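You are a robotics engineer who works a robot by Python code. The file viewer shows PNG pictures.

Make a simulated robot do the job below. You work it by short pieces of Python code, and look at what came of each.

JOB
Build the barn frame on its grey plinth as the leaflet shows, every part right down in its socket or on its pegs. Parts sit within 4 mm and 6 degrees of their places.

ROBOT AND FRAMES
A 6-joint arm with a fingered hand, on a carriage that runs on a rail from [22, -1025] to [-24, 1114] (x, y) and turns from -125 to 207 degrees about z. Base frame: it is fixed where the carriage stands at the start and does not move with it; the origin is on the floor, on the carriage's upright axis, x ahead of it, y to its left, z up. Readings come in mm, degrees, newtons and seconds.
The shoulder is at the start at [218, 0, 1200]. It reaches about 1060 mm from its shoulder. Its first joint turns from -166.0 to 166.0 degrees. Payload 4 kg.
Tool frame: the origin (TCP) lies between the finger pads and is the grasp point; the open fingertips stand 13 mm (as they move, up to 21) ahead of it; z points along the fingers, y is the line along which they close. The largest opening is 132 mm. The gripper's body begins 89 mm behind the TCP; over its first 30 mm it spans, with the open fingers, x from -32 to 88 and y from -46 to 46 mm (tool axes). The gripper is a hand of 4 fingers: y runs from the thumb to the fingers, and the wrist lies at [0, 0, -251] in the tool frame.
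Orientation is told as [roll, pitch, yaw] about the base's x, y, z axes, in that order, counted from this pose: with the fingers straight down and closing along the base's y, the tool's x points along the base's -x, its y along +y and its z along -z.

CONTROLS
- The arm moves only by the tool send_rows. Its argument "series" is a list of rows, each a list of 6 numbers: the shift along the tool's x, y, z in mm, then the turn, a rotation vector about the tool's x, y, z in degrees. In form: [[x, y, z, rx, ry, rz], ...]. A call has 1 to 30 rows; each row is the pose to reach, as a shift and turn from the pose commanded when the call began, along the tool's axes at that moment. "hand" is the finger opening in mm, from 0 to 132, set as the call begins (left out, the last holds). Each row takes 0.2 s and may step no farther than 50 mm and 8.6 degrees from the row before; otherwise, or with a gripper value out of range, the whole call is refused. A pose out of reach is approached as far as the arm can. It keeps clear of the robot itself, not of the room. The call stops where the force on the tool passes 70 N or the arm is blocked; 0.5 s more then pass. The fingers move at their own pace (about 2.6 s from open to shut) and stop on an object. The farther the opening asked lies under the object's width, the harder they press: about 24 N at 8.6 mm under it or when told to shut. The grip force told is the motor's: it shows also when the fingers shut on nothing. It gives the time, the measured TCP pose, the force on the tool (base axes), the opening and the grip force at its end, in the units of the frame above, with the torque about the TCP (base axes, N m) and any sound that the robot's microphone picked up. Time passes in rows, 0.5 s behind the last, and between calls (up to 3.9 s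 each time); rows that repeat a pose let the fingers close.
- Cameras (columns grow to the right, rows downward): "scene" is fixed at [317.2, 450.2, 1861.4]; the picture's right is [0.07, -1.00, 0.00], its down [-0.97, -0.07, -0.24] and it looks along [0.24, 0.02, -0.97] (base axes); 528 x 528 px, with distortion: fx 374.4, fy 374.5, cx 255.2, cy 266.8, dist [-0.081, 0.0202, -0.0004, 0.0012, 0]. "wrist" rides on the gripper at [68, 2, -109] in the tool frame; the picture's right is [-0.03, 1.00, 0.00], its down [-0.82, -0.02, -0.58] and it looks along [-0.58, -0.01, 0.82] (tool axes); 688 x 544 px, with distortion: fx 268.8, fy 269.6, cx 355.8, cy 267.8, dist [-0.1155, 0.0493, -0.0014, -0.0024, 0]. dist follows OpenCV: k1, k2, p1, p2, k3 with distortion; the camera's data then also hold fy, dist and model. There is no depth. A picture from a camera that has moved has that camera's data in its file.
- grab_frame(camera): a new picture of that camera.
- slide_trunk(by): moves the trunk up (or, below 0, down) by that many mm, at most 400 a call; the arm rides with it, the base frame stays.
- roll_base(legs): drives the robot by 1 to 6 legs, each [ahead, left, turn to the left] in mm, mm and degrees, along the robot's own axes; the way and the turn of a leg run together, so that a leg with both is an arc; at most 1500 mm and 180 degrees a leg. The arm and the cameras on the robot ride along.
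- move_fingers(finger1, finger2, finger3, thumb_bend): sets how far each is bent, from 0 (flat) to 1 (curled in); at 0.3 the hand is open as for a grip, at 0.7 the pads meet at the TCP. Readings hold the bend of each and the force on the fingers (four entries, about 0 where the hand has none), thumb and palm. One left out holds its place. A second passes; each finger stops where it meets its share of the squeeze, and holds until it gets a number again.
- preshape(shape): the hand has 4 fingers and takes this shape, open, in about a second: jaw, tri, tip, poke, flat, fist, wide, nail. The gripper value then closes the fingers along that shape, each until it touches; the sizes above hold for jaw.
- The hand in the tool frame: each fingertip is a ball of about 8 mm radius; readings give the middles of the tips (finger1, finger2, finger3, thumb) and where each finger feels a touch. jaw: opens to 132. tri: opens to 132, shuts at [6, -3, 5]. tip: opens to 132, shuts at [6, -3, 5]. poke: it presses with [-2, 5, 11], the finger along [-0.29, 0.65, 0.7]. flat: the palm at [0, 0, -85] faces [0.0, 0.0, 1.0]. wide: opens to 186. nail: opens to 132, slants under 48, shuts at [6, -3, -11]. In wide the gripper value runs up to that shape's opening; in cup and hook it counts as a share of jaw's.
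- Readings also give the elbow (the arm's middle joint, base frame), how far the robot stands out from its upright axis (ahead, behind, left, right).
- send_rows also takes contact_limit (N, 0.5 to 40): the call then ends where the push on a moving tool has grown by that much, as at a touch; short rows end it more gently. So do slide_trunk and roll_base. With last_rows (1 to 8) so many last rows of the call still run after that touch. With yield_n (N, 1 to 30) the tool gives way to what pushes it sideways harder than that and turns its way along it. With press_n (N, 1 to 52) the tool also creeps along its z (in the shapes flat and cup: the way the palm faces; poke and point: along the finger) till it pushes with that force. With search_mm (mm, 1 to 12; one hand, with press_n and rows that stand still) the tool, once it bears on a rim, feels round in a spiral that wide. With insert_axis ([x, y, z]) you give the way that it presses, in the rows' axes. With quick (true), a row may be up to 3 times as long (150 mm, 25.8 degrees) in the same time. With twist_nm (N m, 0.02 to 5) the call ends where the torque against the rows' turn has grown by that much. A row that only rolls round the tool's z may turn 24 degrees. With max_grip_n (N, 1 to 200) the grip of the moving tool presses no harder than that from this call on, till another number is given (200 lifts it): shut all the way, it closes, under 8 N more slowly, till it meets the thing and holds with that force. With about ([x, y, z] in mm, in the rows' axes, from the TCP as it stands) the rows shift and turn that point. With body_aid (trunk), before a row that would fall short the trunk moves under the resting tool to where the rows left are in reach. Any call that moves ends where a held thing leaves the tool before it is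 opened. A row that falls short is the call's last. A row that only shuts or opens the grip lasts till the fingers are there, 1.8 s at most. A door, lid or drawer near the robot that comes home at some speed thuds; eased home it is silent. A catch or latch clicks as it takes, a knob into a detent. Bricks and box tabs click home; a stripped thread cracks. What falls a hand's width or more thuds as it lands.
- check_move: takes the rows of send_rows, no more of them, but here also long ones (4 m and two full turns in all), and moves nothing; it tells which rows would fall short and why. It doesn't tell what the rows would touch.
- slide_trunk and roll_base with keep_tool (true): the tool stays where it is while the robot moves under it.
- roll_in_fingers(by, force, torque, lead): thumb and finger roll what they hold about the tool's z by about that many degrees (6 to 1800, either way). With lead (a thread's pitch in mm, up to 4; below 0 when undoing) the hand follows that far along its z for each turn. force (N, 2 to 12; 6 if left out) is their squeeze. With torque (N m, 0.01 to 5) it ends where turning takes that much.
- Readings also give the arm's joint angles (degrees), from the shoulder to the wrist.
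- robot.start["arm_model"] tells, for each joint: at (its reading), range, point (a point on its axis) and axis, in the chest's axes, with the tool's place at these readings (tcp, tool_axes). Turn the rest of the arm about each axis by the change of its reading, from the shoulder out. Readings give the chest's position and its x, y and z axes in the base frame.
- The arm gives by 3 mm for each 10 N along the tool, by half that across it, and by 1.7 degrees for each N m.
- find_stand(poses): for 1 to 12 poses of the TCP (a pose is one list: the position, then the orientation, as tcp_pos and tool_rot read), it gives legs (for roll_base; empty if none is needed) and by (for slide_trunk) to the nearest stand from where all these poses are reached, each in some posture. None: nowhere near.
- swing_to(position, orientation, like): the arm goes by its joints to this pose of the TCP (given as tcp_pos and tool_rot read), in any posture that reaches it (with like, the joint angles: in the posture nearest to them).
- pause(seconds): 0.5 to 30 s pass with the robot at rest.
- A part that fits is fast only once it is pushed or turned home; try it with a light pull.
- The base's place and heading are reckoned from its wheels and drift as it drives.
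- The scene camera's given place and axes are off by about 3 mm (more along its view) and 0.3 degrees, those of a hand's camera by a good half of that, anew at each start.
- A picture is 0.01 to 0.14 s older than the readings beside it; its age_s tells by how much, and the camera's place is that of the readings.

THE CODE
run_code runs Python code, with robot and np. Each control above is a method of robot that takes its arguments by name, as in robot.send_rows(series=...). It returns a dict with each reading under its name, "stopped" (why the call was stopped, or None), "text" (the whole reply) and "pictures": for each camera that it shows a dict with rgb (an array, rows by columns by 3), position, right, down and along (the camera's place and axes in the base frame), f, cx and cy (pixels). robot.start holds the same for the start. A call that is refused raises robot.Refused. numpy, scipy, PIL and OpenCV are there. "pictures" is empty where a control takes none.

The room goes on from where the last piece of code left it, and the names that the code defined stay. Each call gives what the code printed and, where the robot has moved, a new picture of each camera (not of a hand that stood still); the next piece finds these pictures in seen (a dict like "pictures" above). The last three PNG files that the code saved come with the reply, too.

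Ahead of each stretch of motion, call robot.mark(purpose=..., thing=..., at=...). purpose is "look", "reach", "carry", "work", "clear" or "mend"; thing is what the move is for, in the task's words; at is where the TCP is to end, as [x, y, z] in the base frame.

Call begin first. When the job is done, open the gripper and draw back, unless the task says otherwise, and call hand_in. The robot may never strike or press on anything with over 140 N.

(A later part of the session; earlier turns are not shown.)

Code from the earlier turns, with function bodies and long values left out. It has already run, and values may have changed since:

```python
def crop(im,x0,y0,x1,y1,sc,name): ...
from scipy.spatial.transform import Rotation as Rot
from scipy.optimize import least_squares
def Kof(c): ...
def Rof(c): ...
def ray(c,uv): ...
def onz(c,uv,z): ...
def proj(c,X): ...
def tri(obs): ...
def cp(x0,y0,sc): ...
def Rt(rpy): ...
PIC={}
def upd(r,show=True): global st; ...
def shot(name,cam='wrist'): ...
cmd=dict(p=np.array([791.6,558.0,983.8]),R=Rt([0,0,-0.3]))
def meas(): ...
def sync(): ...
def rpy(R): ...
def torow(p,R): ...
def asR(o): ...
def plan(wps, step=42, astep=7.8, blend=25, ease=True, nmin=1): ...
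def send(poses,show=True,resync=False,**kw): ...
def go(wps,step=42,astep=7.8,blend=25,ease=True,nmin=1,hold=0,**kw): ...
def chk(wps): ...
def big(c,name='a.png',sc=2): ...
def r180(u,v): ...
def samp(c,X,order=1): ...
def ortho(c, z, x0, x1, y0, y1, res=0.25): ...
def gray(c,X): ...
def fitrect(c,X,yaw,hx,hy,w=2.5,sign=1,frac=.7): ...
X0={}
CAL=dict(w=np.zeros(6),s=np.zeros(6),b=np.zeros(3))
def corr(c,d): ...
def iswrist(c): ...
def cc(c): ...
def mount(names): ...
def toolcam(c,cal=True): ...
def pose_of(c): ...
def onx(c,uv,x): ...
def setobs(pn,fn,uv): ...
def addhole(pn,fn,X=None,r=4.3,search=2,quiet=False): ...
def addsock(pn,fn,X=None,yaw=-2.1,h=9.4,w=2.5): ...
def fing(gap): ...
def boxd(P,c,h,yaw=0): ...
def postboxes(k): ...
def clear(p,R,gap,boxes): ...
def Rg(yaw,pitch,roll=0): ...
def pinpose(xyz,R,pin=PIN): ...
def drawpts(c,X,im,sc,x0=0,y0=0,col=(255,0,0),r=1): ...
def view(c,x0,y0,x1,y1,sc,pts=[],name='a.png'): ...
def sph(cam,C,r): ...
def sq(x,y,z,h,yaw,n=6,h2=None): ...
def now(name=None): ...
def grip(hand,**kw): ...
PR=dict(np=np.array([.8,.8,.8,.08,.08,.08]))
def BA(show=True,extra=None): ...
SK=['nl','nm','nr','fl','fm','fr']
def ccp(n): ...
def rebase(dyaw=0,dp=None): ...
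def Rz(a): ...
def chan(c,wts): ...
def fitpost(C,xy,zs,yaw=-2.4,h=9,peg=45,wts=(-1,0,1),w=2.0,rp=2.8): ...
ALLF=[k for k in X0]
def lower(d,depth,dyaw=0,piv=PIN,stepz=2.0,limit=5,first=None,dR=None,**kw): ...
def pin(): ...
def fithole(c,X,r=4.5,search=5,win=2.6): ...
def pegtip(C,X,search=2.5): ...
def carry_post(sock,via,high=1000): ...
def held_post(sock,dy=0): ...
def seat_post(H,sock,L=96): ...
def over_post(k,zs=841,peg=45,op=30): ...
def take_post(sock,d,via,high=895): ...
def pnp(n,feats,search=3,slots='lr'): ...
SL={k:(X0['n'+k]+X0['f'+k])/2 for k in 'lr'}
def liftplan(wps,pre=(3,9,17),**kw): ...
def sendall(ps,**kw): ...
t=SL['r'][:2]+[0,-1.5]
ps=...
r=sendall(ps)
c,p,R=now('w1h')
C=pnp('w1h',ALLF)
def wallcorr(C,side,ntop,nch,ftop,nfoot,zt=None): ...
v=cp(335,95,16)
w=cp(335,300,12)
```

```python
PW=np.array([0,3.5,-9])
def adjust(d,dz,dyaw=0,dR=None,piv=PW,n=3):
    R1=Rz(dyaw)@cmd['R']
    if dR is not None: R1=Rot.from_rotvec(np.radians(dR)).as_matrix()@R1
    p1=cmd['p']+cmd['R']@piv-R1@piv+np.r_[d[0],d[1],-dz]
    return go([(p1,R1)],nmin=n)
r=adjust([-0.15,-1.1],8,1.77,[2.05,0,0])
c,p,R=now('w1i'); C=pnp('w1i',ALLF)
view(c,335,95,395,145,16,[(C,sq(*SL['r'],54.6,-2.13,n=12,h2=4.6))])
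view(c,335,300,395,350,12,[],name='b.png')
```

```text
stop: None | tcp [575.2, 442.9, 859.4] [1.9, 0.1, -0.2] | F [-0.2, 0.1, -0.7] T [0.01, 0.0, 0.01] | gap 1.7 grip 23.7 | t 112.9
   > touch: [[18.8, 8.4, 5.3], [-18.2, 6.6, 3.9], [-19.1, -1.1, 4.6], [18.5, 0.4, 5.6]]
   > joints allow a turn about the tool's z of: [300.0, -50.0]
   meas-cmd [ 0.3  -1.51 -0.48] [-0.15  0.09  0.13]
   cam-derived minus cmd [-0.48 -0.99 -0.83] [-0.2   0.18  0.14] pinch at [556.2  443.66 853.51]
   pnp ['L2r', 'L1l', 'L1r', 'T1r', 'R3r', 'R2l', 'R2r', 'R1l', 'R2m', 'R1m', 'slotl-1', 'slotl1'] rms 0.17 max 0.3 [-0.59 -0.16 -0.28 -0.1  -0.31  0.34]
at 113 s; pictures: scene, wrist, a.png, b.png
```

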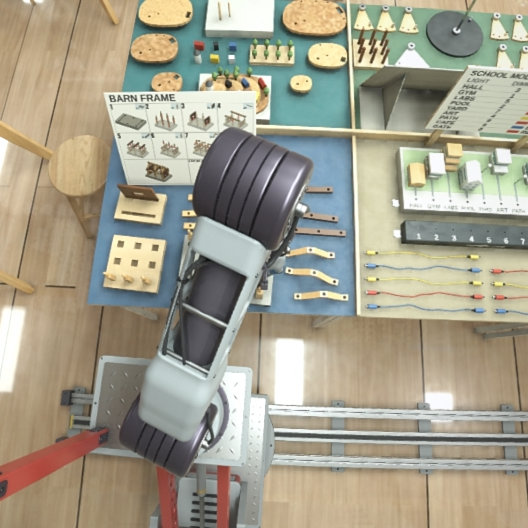

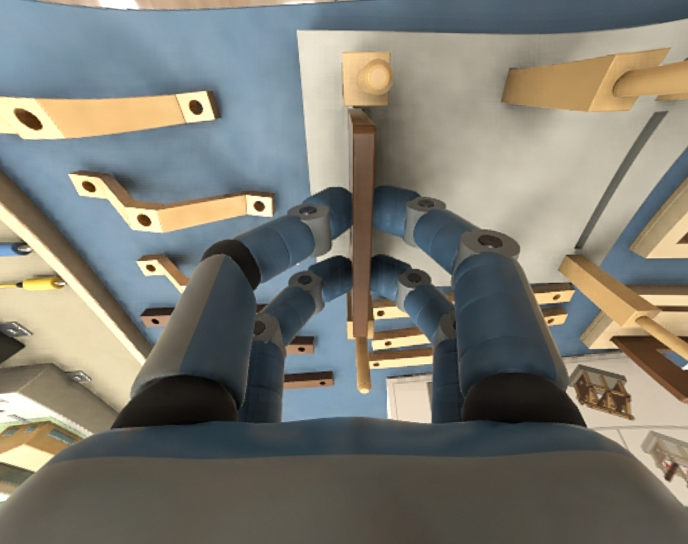

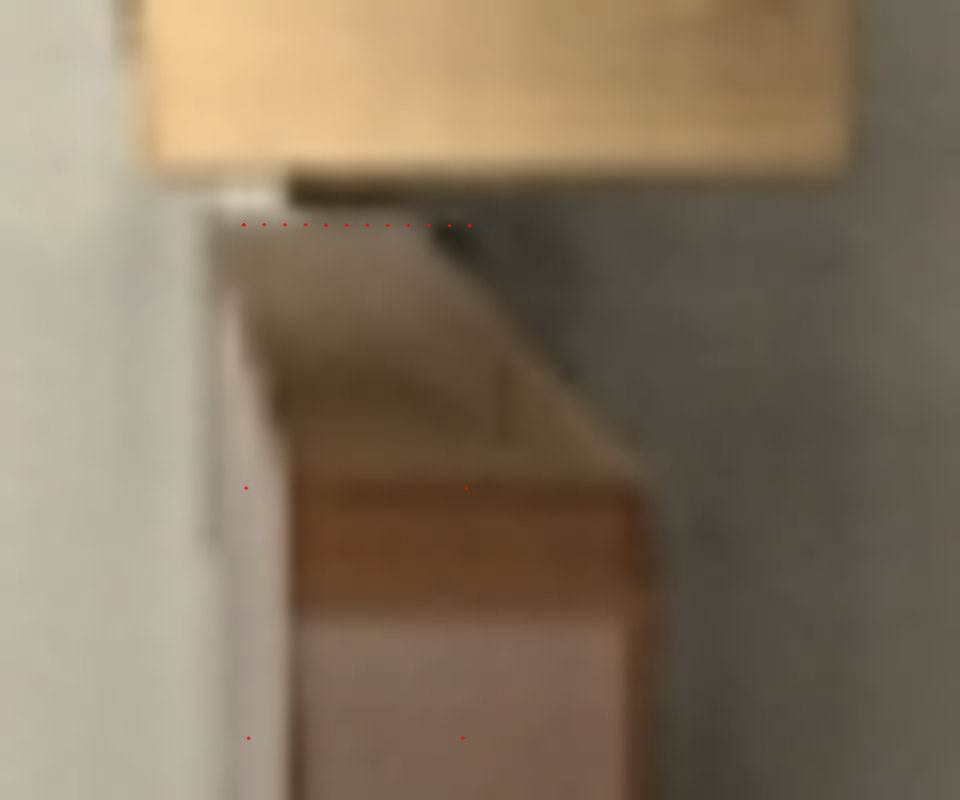

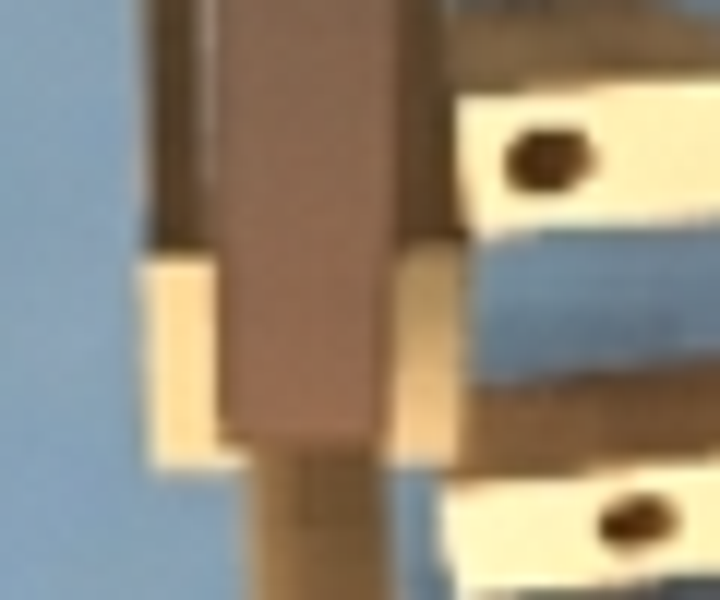

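```python
old=PIC['w1i']; c,p,R=now('w1j'); C=pnp('w1j',ALLF); print(np.abs(old['rgb'].astype(float)-c['rgb']).mean(),old['position'],c['position'])
o=wallcorr(C,'r',v(470,619),v(470,487),w(304,441),v(314,210))
view(c,335,95,395,145,16,[(C,sq(*SL['r'],54.6,-2.13,n=12,h2=4.6))])
```

```text
cam-derived minus cmd [-0.48 -0.99 -0.83] [-0.2   0.18  0.14] pinch at [556.2  443.66 853.51]
   pnp ['L2r', 'L1l', 'L1r', 'T1r', 'R3r', 'R2l', 'R2r', 'R1l', 'R2m', 'R1m', 'slotl-1', 'slotl1'] rms 0.2 max 0.43 [-0.52 -0.15 -0.27 -0.1  -0.32  0.34]
4.336477214432285 [507.  442.1 968.4] [507.  442.1 968.4]
zt 868.800000000002 near top [-53.45  -1.31] chamfer [-55.86  -1.23] far top [50.7  -1.53] near foot [-55.37  -1.82]
at 113 s; pictures: a.png
```

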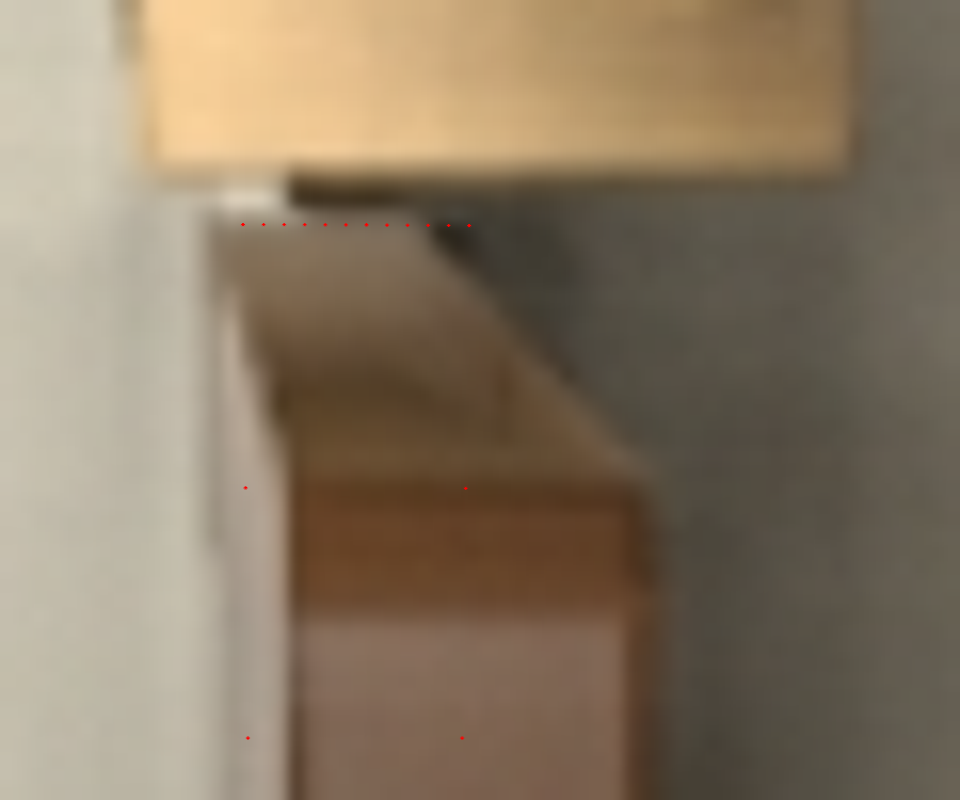

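```python
r=lower([1.35,1.8],30,0.1,piv=PW,first=-0.0,dR=[0.15,0,0])
c,p,R=now('w1k'); C=pnp('w1k',ALLF)
o=wallcorr(C,'r',v(470,619),v(470,487),w(304,441),v(314,210),zt=868.8-(968.1-C['position'][2]))
view(c,335,95,395,145,16,[(C,sq(*SL['r'],54.6,-2.13,n=12,h2=4.6))])
```

```text
stop: stopped in row 5: the force on the tool changed by as much as was asked; the commanded pose now lies on the row's line, as far along as the tool got | tcp [575.7, 444.2, 857.2] [2.3, 0.1, -0.2] | F [0.4, -0.6, 2.6] T [0.01, 0.06, -0.01] | gap 1.8 grip 24.3 | t 114.4
   > touch: [[18.9, 8.3, 4.8], [-18.5, 7.0, 4.6], [-18.8, -1.4, 4.6], [17.4, 0.4, 4.2]]
   > joints allow a turn about the tool's z of: [300.0, -40.0]
   > stopped in row 5: the force on the tool changed by as much as was asked; the commanded pose now lies on the row's line, as far along as the tool got
   went down 3.1 pivot z 865.9
   cam-derived minus cmd [-0.06 -1.61 -0.39] [ 0.16  0.14 -0.1 ] pinch at [557.99 444.97 850.87]
   pnp ['L2r', 'L1l', 'L1r', 'T2l', 'T1r', 'R3r', 'R2l', 'R2r', 'R1l', 'R2m', 'slotl-1'] rms 0.12 max 0.26 [ 0.17  0.47 -0.71  0.05  0.02 -0.08]
zt 868.1170070574541 near top [-51.93   0.78] chamfer [-54.31   0.87] far top [50.72  1.28] near foot [-53.93   1.19]
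at 114 s; pictures: scene, wrist, a.png
```

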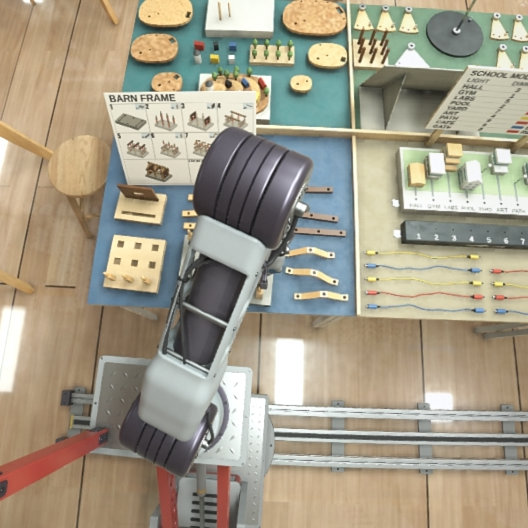

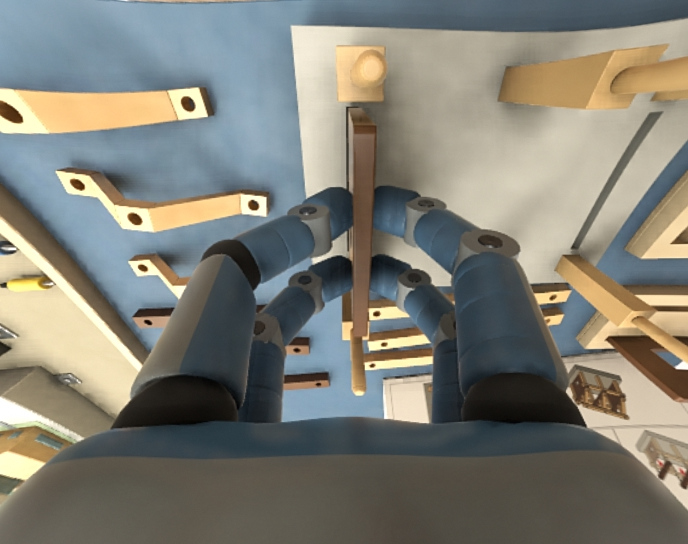

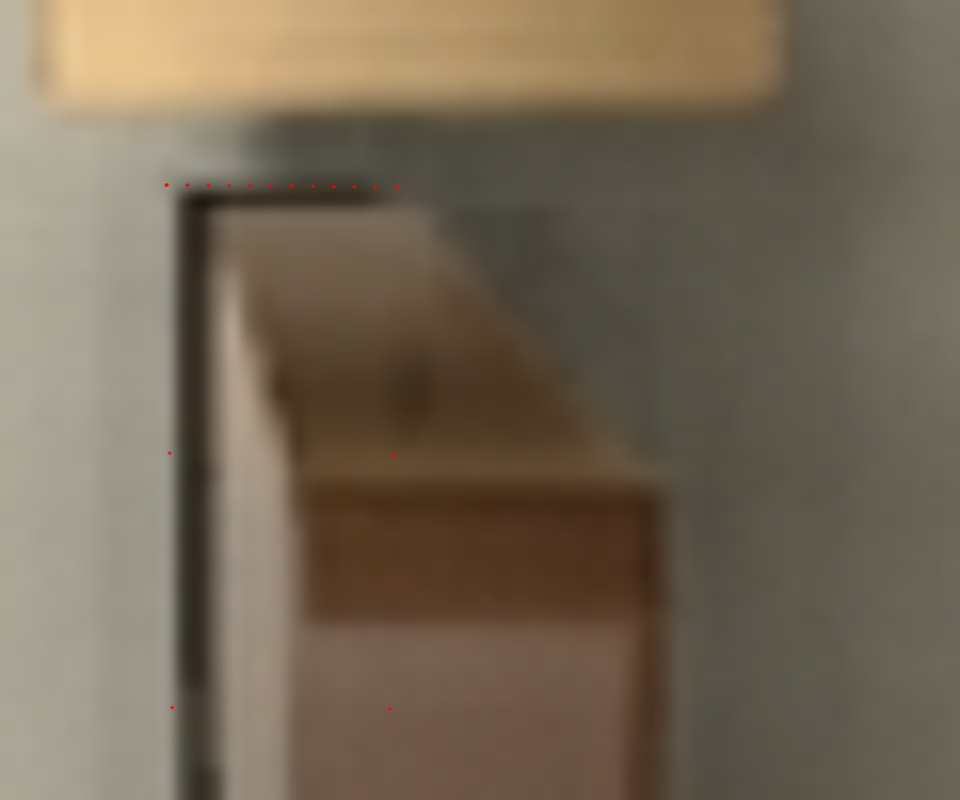

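```python
def press(offs,n=3.5,**kw):
    keepR=cmd['R']; p0=cmd['p'].copy()
    r=send([(p0+np.r_[o,0],keepR) for o in offs],press_n=n,insert_axis=list(map(float,keepR.T@[0,0,-1])),**kw)
    zc=pose_of(shot('tmp'))[0]
    if 'search_mm' in kw: cmd['p']=(zc+np.array(r['tcp_pos']))/2
    else: cmd['p']=np.r_[p0[:2]+offs[-1],(zc[2]+r['tcp_pos'][2])/2]
    cmd['R']=keepR; print('   went down',round(p0[2]-cmd['p'][2],1)); return r
r=press([np.array([0,-y]) for y in np.r_[np.linspace(.2,1.6,8),[1.6]*2]])
c,p,R=now('w1l'); C=pnp('w1l',ALLF)
view(c,335,95,395,145,12,[(C,sq(*SL['r'],54.6,-2.13,n=12,h2=4.6))])
```

```text
stop: None | tcp [575.8, 443.1, 857.1] [2.4, 0.2, -0.2] | F [-0.7, -0.4, 3.0] T [0.05, -0.02, 0.01] | gap 1.8 grip 24.4 | t 116.6
   > mean force: [0.02, 0.16, 3.39]
   > touch: [[19.5, 8.0, 4.8], [-18.2, 6.8, 5.0], [-19.2, -1.3, 3.8], [18.1, -0.1, 3.8]]
   > joints allow a turn about the tool's z of: [300.0, -40.0]
   went down -0.5
   cam-derived minus cmd [-0.59 -1.07  0.23] [0.35 0.1  0.15] pinch at [557.46 443.85 852.01]
   pnp ['T2l', 'T1r', 'R3r', 'R2l', 'R2r', 'R1l', 'R2m', 'slotl-1', 'slotl1'] rms 0.14 max 0.25 [-0.2   0.03  0.47  0.09 -0.13 -0.  ]
at 117 s; pictures: scene, wrist, a.png
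```

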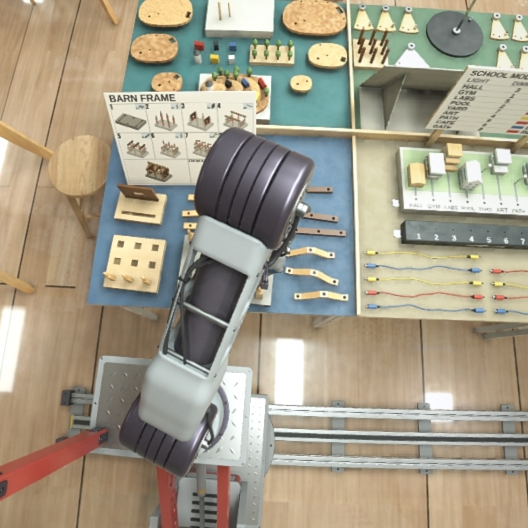

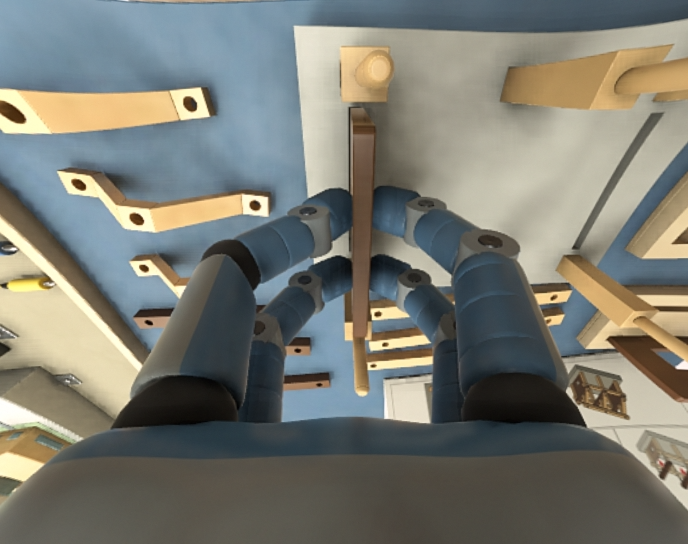

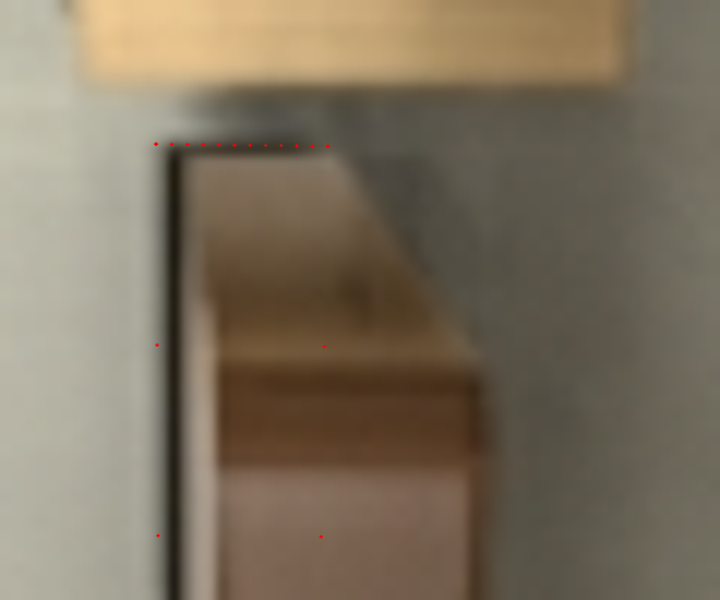

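```python
r=adjust([0,0],-2.0,n=2)
c,p,R=now('w1m'); C=pnp('w1m',ALLF)
view(c,335,95,395,145,16,[(C,sq(*SL['r'],54.6,-2.13,n=12,h2=4.6))])
view(c,335,300,395,350,12,[],name='b.png')
```

```text
stop: None | tcp [576.1, 443.7, 858.0] [2.4, 0.2, -0.2] | F [-0.6, 0.3, -0.1] T [0.01, -0.02, 0.01] | gap 1.7 grip 24.1 | t 117.3
   > touch: [[19.2, 8.6, 5.4], [-17.6, 7.1, 4.5], [-18.8, -1.3, 4.7], [18.1, -0.1, 4.3]]
   > joints allow a turn about the tool's z of: [300.0, -40.0]
   meas-cmd [-0.16 -0.94 -1.33] [0.2  0.19 0.03]
   cam-derived minus cmd [-0.2  -0.98 -1.12] [0.19 0.06 0.05] pinch at [557.85 443.95 852.64]
   pnp ['L2r', 'L1l', 'L1r', 'T1r', 'R3r', 'R2l', 'R2r', 'R1l', 'R2m', 'nm', 'slotl-1'] rms 0.17 max 0.4 [-0.47 -0.31  0.5   0.08 -0.09  0.02]
at 117 s; pictures: scene, wrist, a.png, b.png
```

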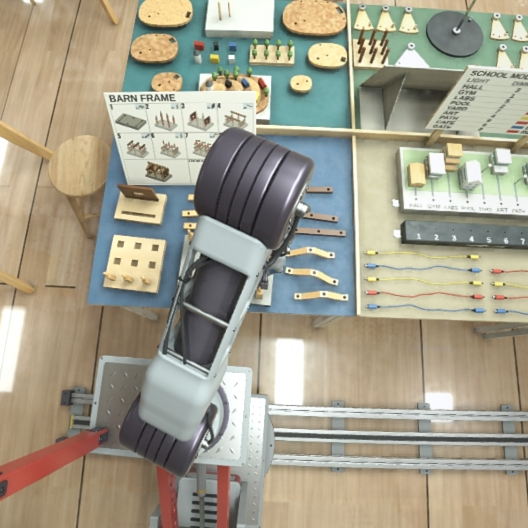

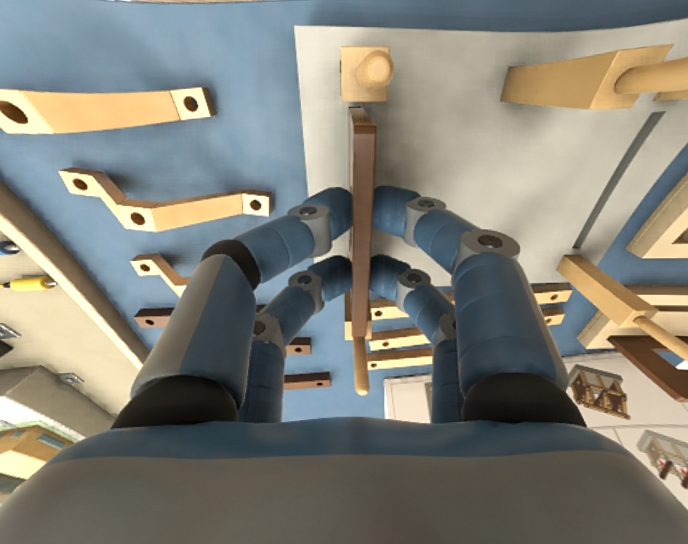

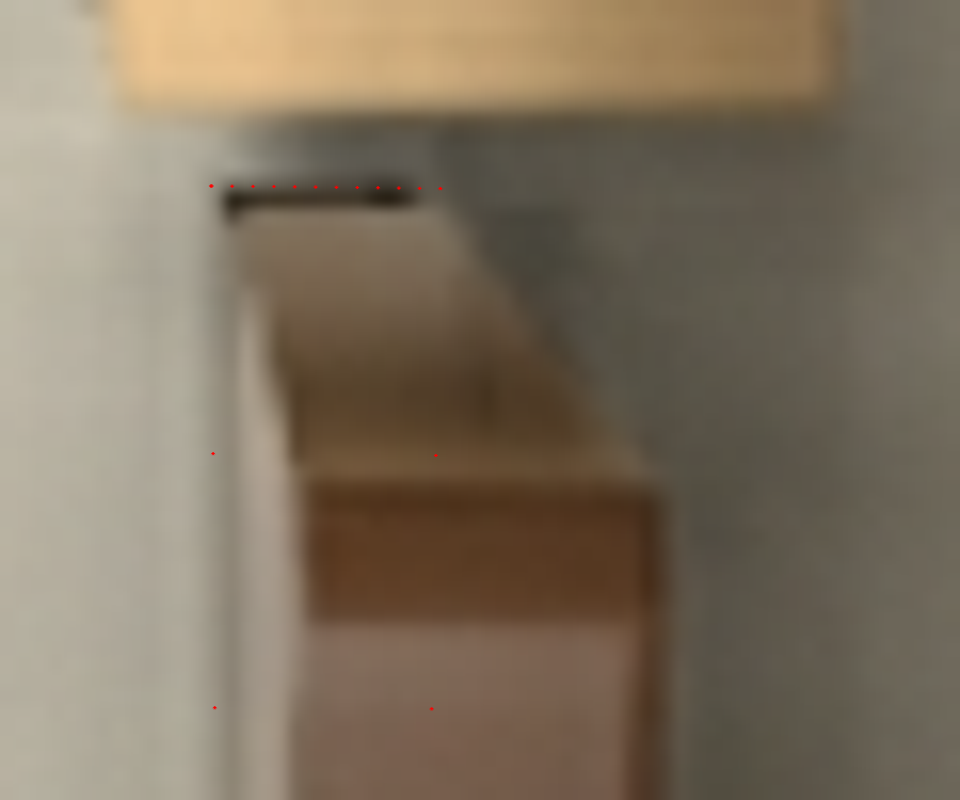

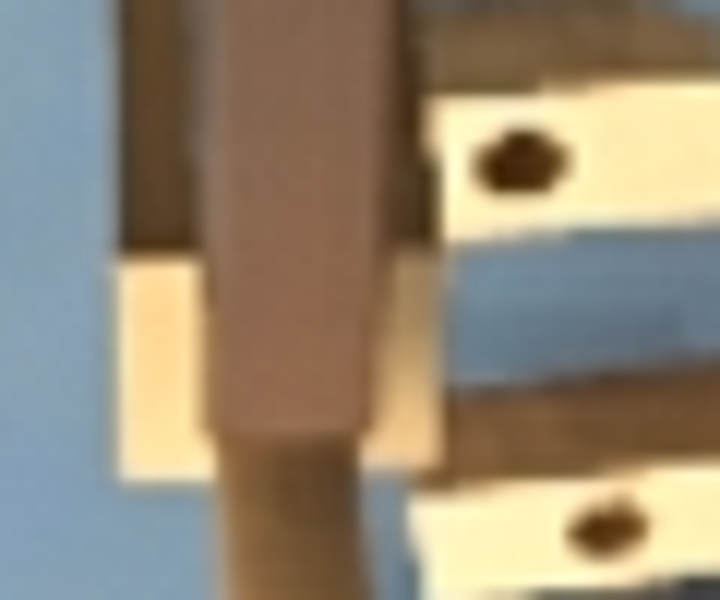

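```python
o=wallcorr(C,'r',v(480,620),v(480,487),w(292,436),v(336,208),zt=868)
yawerr=np.degrees((o[3][1]-o[1][1])/104); print(yawerr)
r=lower([0,-0.35],30,-yawerr*.7,piv=PW,first=0.5,stepz=1.5)
c,p,R=now('w1n'); view(c,335,95,395,145,12,[])
```

```text
zt 868 near top [-51.98  -0.77] chamfer [-54.38  -0.68] far top [50.74 -1.06] near foot [-54.03   0.28]
-0.15532764086646755
stop: stopped in row 17: the force on the tool changed by as much as was asked; the commanded pose now lies on the row's line, as far along as the tool got | tcp [576.6, 443.4, 837.6] [2.4, 0.2, -0.2] | F [0.9, -0.2, 1.3] T [0.02, 0.01, 0.02] | gap 1.7 grip 24.6 | t 121.2
   > touch: [[19.0, 8.9, 5.0], [-18.8, 6.7, 4.2], [-19.5, -0.7, 4.9], [19.0, 0.5, 3.9]]
   > joints allow a turn about the tool's z of: [320.0, -40.0]
   > stopped in row 17: the force on the tool changed by as much as was asked; the commanded pose now lies on the row's line, as far along as the tool got
   went down 22.2 pivot z 846.3
   cam-derived minus cmd [-0.68 -1.91 -0.42] [ 0.09  0.1  -0.05] pinch at [557.37 442.65 831.2 ]
at 121 s; pictures: scene, wrist, a.png
```

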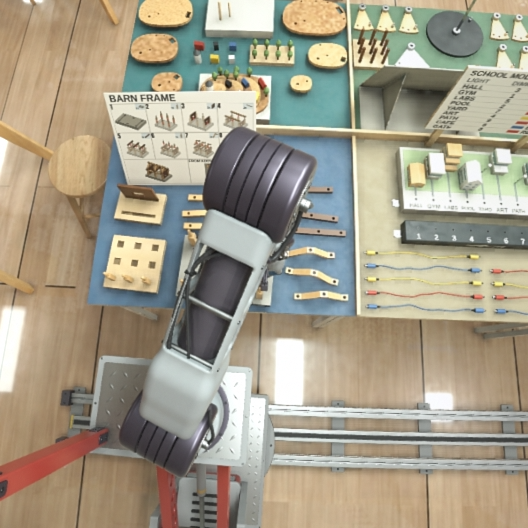

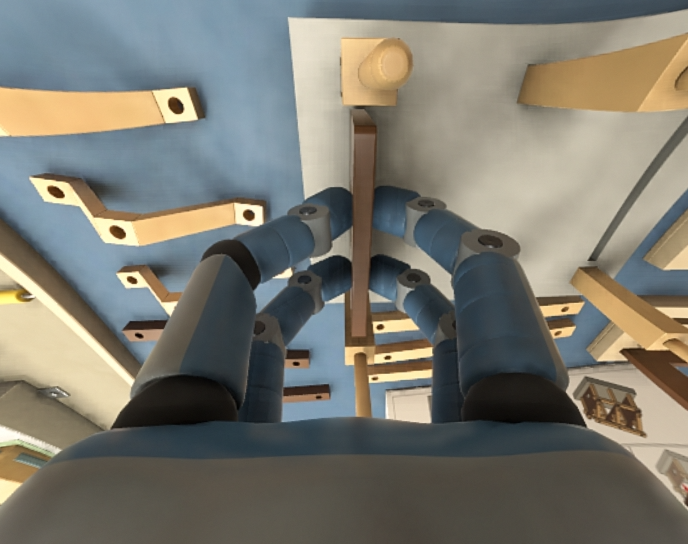

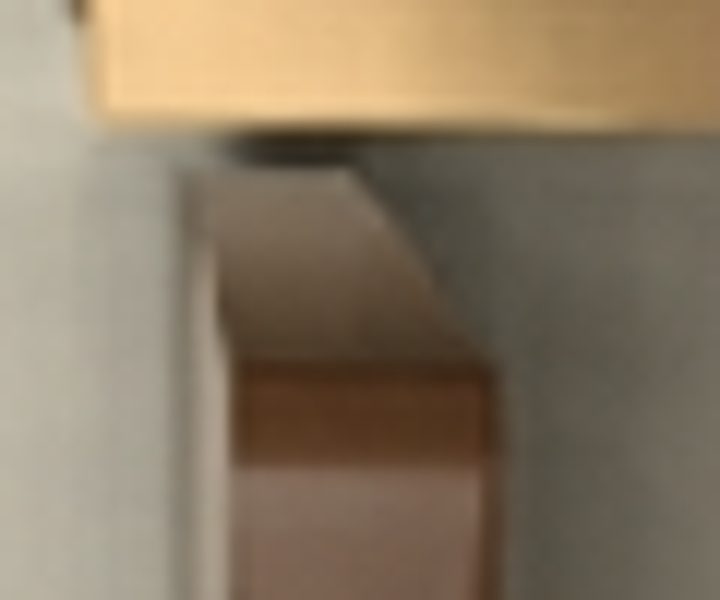

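```python
robot.mark(purpose='clear',thing='wall in the right slot',at=list(map(float,cmd['p']+[0,0,85])))
grip(26,show=False)
rebase(0,np.array([-.4,-1.2,0]))
W2=np.array([796.7,845.2])
robot.mark(purpose='reach',thing='second wall in its rack',at=[795,845,833])
r=go([(cmd['p']+[0,0,90],None),(np.r_[760,790,925],-85),(np.r_[W2+[-2,0],868],-94.3)],blend=30)
c,p,R=now('w2'); C=cc('w2'); view(c,320,95,380,305,6,[(C,sq(*W2,840,52,85.7,n=12,h2=4))])
```

```text
tips [[17.4, 22.5, 4.3], [-17.8, 21.0, 5.6], [-18.3, -21.0, 5.5], [19.6, -21.2, 5.7]] ff [0.1, 0.0, 0.1, 0.1, 0.1, 0.1]
stop: None | tcp [794.0, 844.8, 869.3] [0.2, 0.1, -94.3] | F [-0.2, -0.1, -0.7] T [-0.02, -0.02, 0.01] | gap 26.2 grip 0.1 | t 126.9
   > joints allow a turn about the tool's z of: [140.0, -200.0]
   meas-cmd [-0.7 -0.4  1.3] [ 0.08 -0.21 -0.  ]
   cam-derived minus cmd [0.93 1.54 0.26] [ 0.1  -0.07  0.05] pinch at [796.99 864.9  862.69]
at 127 s; pictures: scene, wrist, a.png
```

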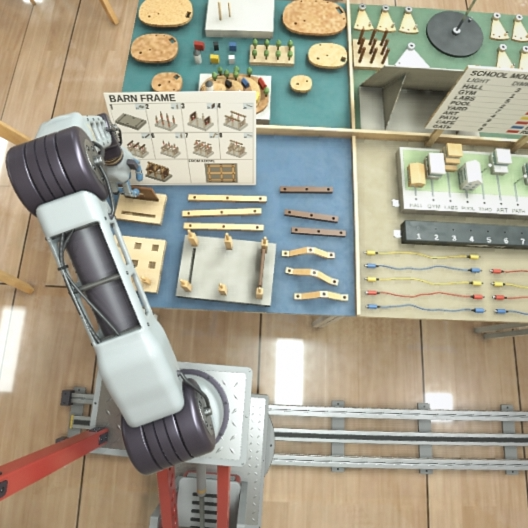

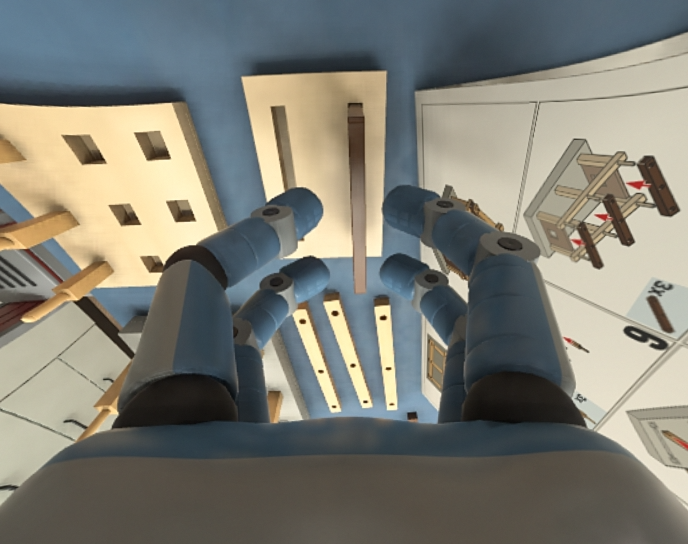

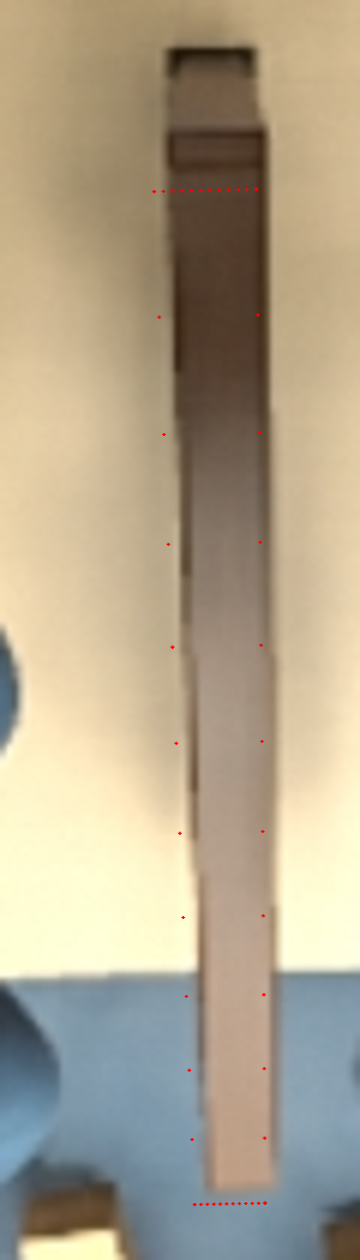

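```python
v=cp(320,95,6)
Q=onz(C,[v(218,166),v(242,1188)],840); m=Q.mean(0); e=Q[0]-Q[1]; wy=np.degrees(np.arctan2(e[1],e[0]))-180; print(m,np.linalg.norm(e),wy,'tool',p,rpy(R))
d=m[:2]-p[:2]-(R@[0,2.5,0])[:2]; dy=wy-rpy(R)[2]+0.5; print(d,dy)
rebase(0,np.array([0.1,0.6,0.7]))
r=go([(np.r_[cmd['p'][:2]+d,832.5],Rz(dy)@cmd['R'])],step=10,contact_limit=8)
if not r['stopped']:
    r=send([(cmd['p'],cmd['R'])]*3,hand=0); print(r['finger forces'],r['fingertips'])
    if min(r['finger forces'][i] for i in (0,1,2,4))>5:
        off=np.mean([x[1] for x in r['fingertips']]); print('off',off)
        robot.mark(purpose='carry',thing='wall to the left slot of the plinth',at=[float(SL['l'][0]),float(SL['l'][1]),837])
        t=SL['l'][:2]+[0,-off+0.5]
        ps=liftplan([(np.r_[cmd['p'][:2],925],None),(np.r_[690,760,1000],-50),(np.r_[t,1005],-1.6),(np.r_[t,864],-1.6)],blend=28); print(len(ps))
        r=sendall(ps); print(r['finger forces'],r['fingertips'])
        c,p,R=now('w2h'); C=pnp('w2h',ALLF,slots='l')
        view(c,335,95,395,145,16,[(C,sq(*SL['l'],54.6,-2.13,n=12,h2=4.6))])
        view(c,335,300,395,350,12,[],name='b.png')
```

```text
[798.07 847.13 840.  ] 103.42040128594797 -94.09163021573411 tool [795.63 846.74 868.26] [  0.06   0.1  -94.25]
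[-0.06  0.58] 0.6615923536872685
stop: None | tcp [795.3, 846.2, 832.6] [0.0, -0.1, -93.8] | F [0.0, 0.3, -0.8] T [-0.03, 0.02, 0.01] | gap 26.2 grip 0.1 | t 128.8
   > joints allow a turn about the tool's z of: [140.0, -200.0]
   meas-cmd [ 0.56 -0.18  0.1 ] [-0.1   0.01 -0.16]
stop: None | tcp [795.3, 846.1, 832.4] [0.0, -0.1, -93.7] | F [-0.1, 0.0, 0.2] T [-0.02, -0.03, 0.01] | gap 3.7 grip 23.7 | t 130.6
   > mean force: [0.02, -0.13, 0.28]
   > touch: [[17.6, 3.7, 5.3], [-18.5, 3.6, 5.3], [-17.7, -4.2, 4.6], [19.0, -3.9, 4.2]]
   > joints allow a turn about the tool's z of: [140.0, -200.0]
   meas-cmd [ 0.56 -0.28 -0.1 ] [-0.1   0.01 -0.06]
[21.6, 22.8, 21.9, 0.0, 22.1, 0.0] [[18.1, 9.0, 4.2], [-17.8, 8.8, 5.5], [-18.7, -9.7, 5.2], [19.4, -8.0, 3.8]]
off 0.025000000000000355
21
stop: None | tcp [583.1, 655.5, 861.2] [-0.2, -0.1, -1.7] | F [0.8, 0.3, -0.1] T [0.0, -0.02, -0.02] | gap 3.7 grip 23.9 | t 135.2
   > touch: [[17.6, 3.6, 3.3], [-18.4, 3.3, 5.0], [-18.1, -4.3, 5.4], [18.7, -4.3, 3.9]]
   > joints allow a turn about the tool's z of: [260.0, -100.0]
   meas-cmd [ 0.4  -1.54 -2.8 ] [-0.2  -0.09 -0.1 ]
[21.7, 22.5, 22.3, 0.1, 22.0, 0.0] [[18.1, 9.0, 4.2], [-17.8, 8.8, 5.5], [-18.7, -9.7, 5.2], [19.4, -8.0, 3.8]]
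   cam-derived minus cmd [ 0.23 -0.65 -2.77] [-0.36 -0.01  0.04] pinch at [564.74 656.86 855.62]
   pnp ['L2m'] rms 0.02 max 0.02 [ 0.26  0.23 -0.01 -0.01  0.01 -0.01]
at 135 s; pictures: scene, wrist, a.png, b.png
```

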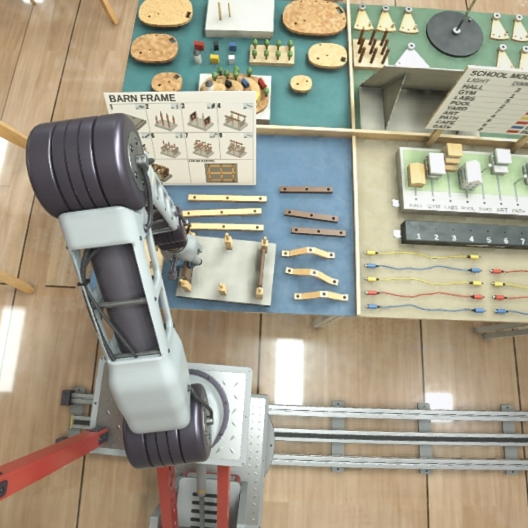

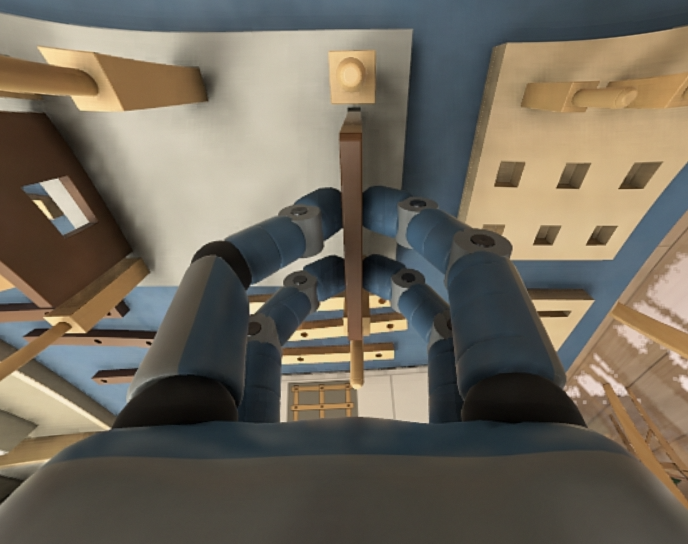

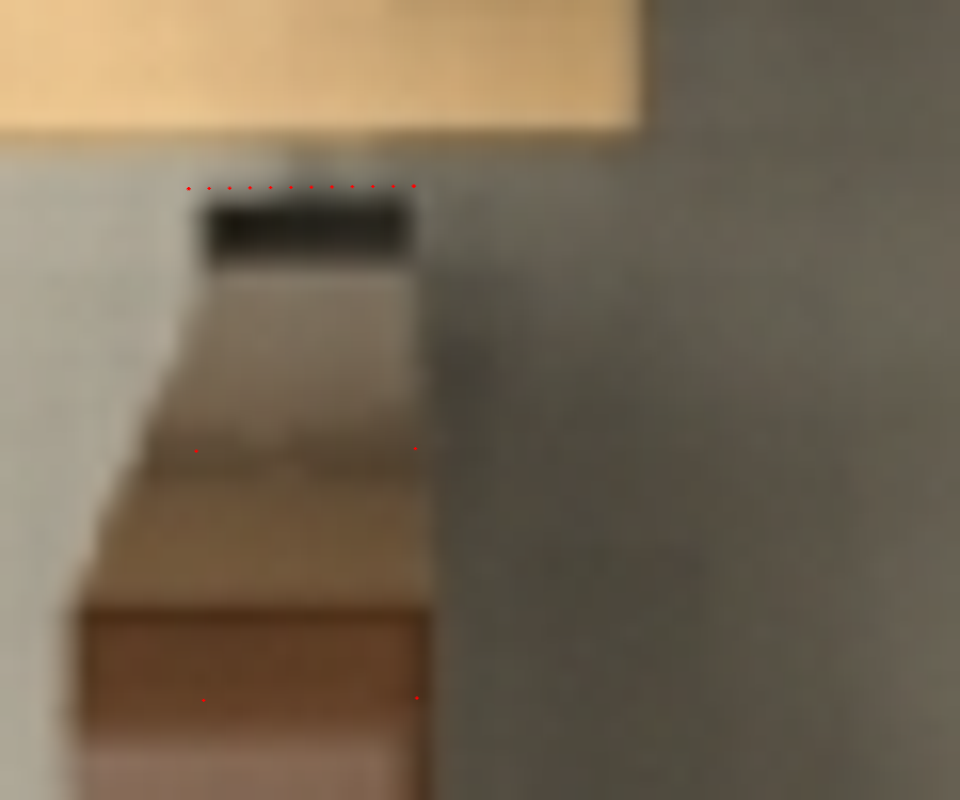

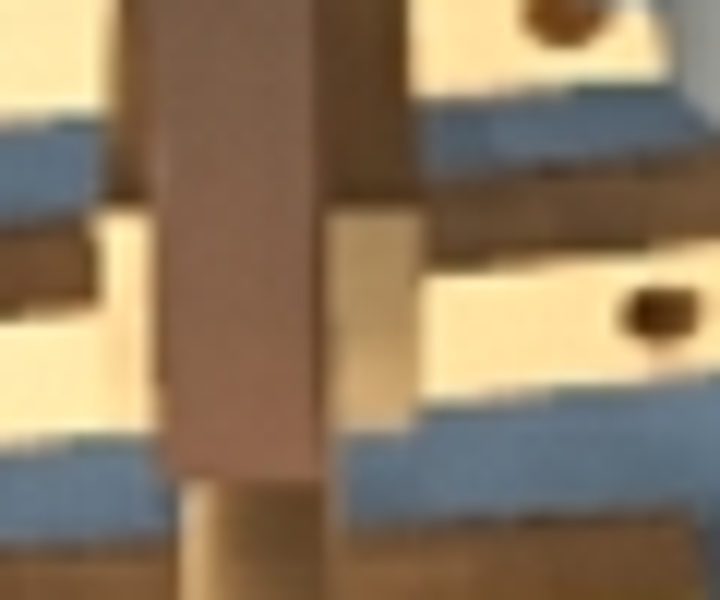

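```python
EX=Rz(-2.13)[:,0]; EY=Rz(-2.13)[:,1]
def solve_pnp(n,O,sig=.2):
    c=PIC[n]
    for it in range(2):
        XX=np.array([o[1] for o in O]); U=np.array([o[2] for o in O]); sg=np.array([o[3] if len(o)>3 else sig for o in O])[:,None]
        f=least_squares(lambda d:np.r_[((proj(corr(c,CAL['w']+d),XX)-U)/sg).ravel(),d/PR['np']],np.zeros(6),loss='soft_l1',f_scale=1.5)
        C=corr(c,CAL['w']+f.x); e=proj(C,XX)-U; keep=np.linalg.norm(e,axis=1)<1.2
        if keep.all() or keep.sum()==0: break
        if it==0: O=[o for o,k in zip(O,keep) if k]
    CAL['pp'][n]=f.x; return C,O,e,f.x
def pnp(n,feats,search=3,extra=[],slots=''):
    C=cc(n)
    for it in range(2):
        O=list(extra)
        for k in feats:
            X=X0[k]; uv=proj(C,X)[0]
            if not(12<uv[0]<676 and 12<uv[1]<410) or (X-C['position'])@C['along']<0: continue
            Y,rr,e=fithole(C,X,4.2,search if it==0 else 0)
            ct=gray(C,Y+np.array([[7,0,0],[-7,0,0],[0,7,0],[0,-7,0]])).mean()-gray(C,[Y])[0]
            if e<.35 and abs(rr-4.2)<.65 and ct>25: O.append((k,X,proj(C,Y)[0],.2 if e<.2 else .35))
        if not O: print('pnp: no features'); return C
        C,O,e,x=solve_pnp(n,O)
    print('   pnp',[o[0] for o in O],'rms',np.round(np.sqrt((e**2).mean()),2),'max',np.round(abs(e).max(),2),x)
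    return C
HF=[k for k in X0 if k not in SK]
v=cp(335,95,16); w=cp(335,300,12)
C=pnp('w2h',HF,extra=[('slot',SL['l']-54.4*EX,v(307,198))])
o=wallcorr(C,'l',v(252,736),v(255,607),w(245,481),v(312,266))
```

```text
pnp ['slot', 'L3l', 'L3m', 'L2l', 'L2m', 'L1l', 'T2m'] rms 0.13 max 0.27 [-0.01  0.13 -0.29 -0.02  0.06 -0.01]
zt 871.7000000000027 near top [-50.51  -0.48] chamfer [-52.84  -0.4 ] far top [53.66 -0.32] near foot [-52.39   0.27]
at 135 s; pictures: none, as the robot has not moved
```

```python
PW=np.array([0,0,-10])
r=lower([-1.4,-0.15],34,0,piv=PW,first=1,stepz=1.6)
c,p,R=now('w2i'); view(c,335,95,395,145,16,[])
```

```text
stop: stopped in row 20: the force on the tool changed by as much as was asked; the commanded pose now lies on the row's line, as far along as the tool got | tcp [581.0, 656.0, 837.7] [-0.2, 0.0, -1.7] | F [1.2, -0.4, 1.4] T [-0.01, 0.07, -0.01] | gap 3.0 grip 24.0 | t 139.6
   > touch: [[17.6, 4.5, 3.3], [-17.5, 3.5, 4.2], [-18.1, -3.9, 5.5], [18.8, -4.8, 4.5]]
   > joints allow a turn about the tool's z of: [320.0, -160.0]
   > stopped in row 20: the force on the tool changed by as much as was asked; the commanded pose now lies on the row's line, as far along as the tool got
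   went down 26.8 pivot z 847.2
   cam-derived minus cmd [ 1.21 -0.56 -0.51] [-0.25  0.1  -0.01] pinch at [564.31 656.82 831.11]
at 140 s; pictures: scene, wrist, a.png
```

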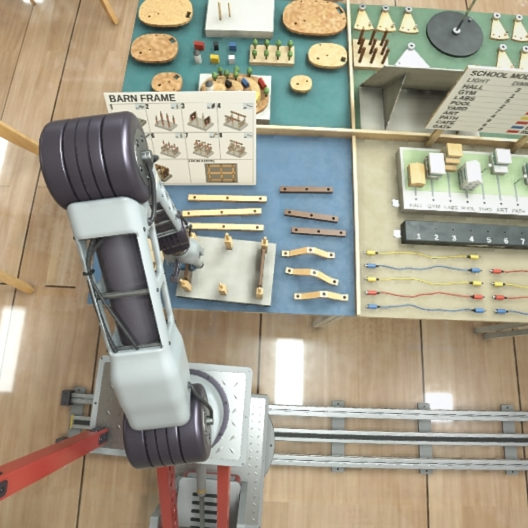

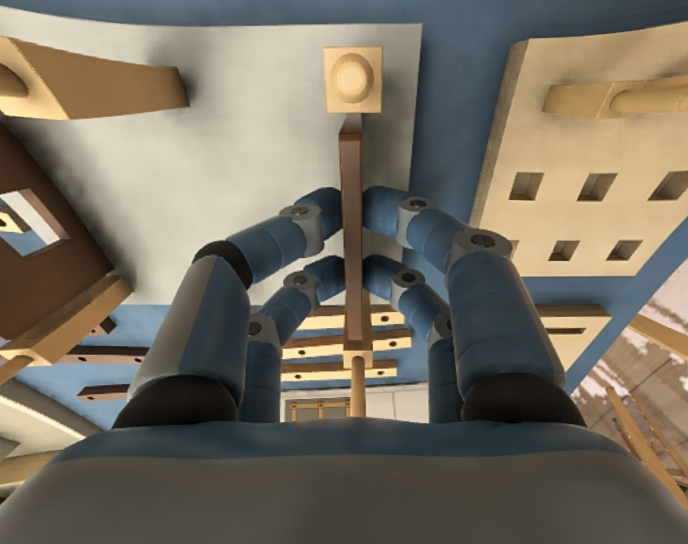

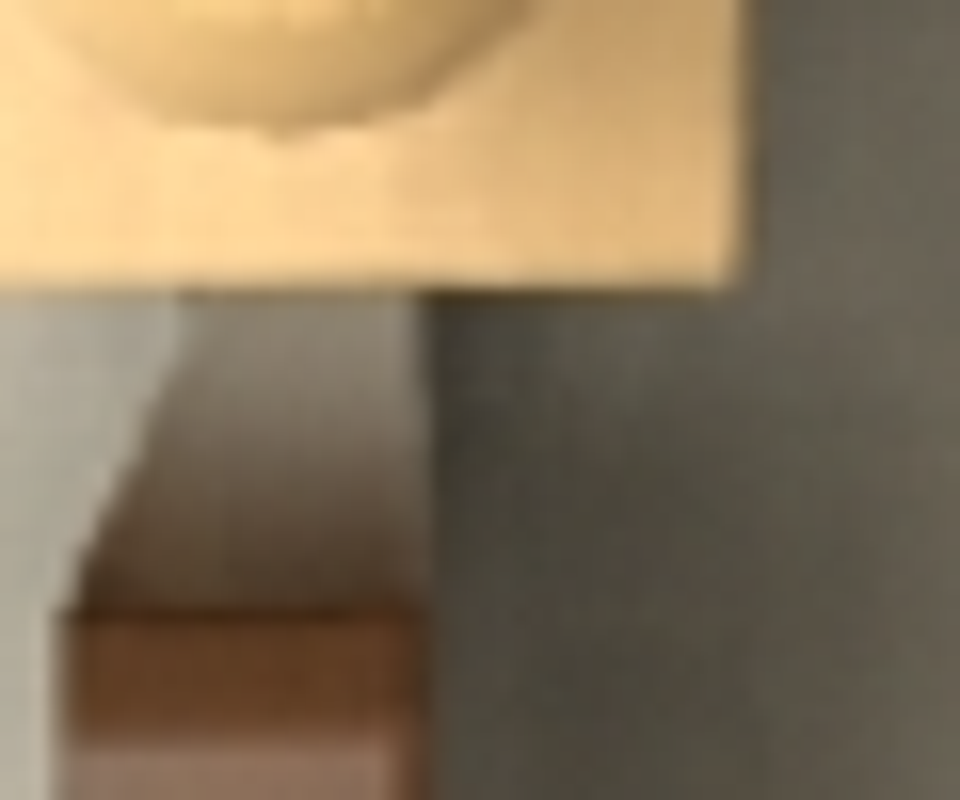

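```python
def beamframe(k,off):
    e=X0[k+'l']-X0[k+'r']; e[2]=0; e/=np.linalg.norm(e); return (X0[k+'l']+X0[k+'r'])[:2]/2+off*e[:2],np.degrees(np.arctan2(e[1],e[0]))-180
robot.mark(purpose='clear',thing='wall in the left slot',at=list(map(float,cmd['p']+[0,0,85])))
grip(29,show=False)
g,ya=beamframe('L2',27); print(g,ya)
robot.mark(purpose='reach',thing='first long beam',at=[float(g[0]),float(g[1]),756])
r=go([(cmd['p']+[0,0,92],None),(np.r_[g+[-15,3],925],ya*.75),(np.r_[g,850],ya),(np.r_[g,782],ya)],blend=28)
c,p,R=now('l2'); C=pnp('l2',HF); big(c)
def tool_of(C):
    T=toolcam(PIC['l2']); R=Rof(C).T@Rof(T); return C['position']-R@T['position'],R
p,R=tool_of(C); print(p,rpy(R),g,ya)
```

```text
tips [[17.2, 21.9, 5.3], [-17.3, 22.7, 4.5], [-18.4, -22.7, 5.0], [19.8, -22.9, 5.0]] ff [0.0, 0.0, 0.0, 0.0, 0.1, 0.0]
[764.32 611.33] -84.3544984500452
stop: None | tcp [764.2, 610.3, 780.2] [-0.2, 0.2, -84.4] | F [0.2, 0.6, 0.7] T [0.0, 0.01, 0.03] | gap 30.9 grip 0.1 | t 144.7
   > joints allow a turn about the tool's z of: [170.0, -170.0]
   meas-cmd [-0.12 -1.03 -1.8 ] [ 0.18  0.22 -0.05]
   cam-derived minus cmd [ 0.2  -0.21 -1.7 ] [-0.02  0.04  0.  ] pinch at [762.72 629.23 774.7 ]
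   pnp ['L3l', 'L3r', 'L2l', 'L2m', 'L2r', 'L1l', 'L1r'] rms 0.17 max 0.36 [-1.23  1.24  1.87  0.01 -0.07 -0.01]
[763.28 608.94 779.49] [ -0.11  -0.01 -84.39] [764.32 611.33] -84.3544984500452
at 145 s; pictures: scene, wrist, a.png
```

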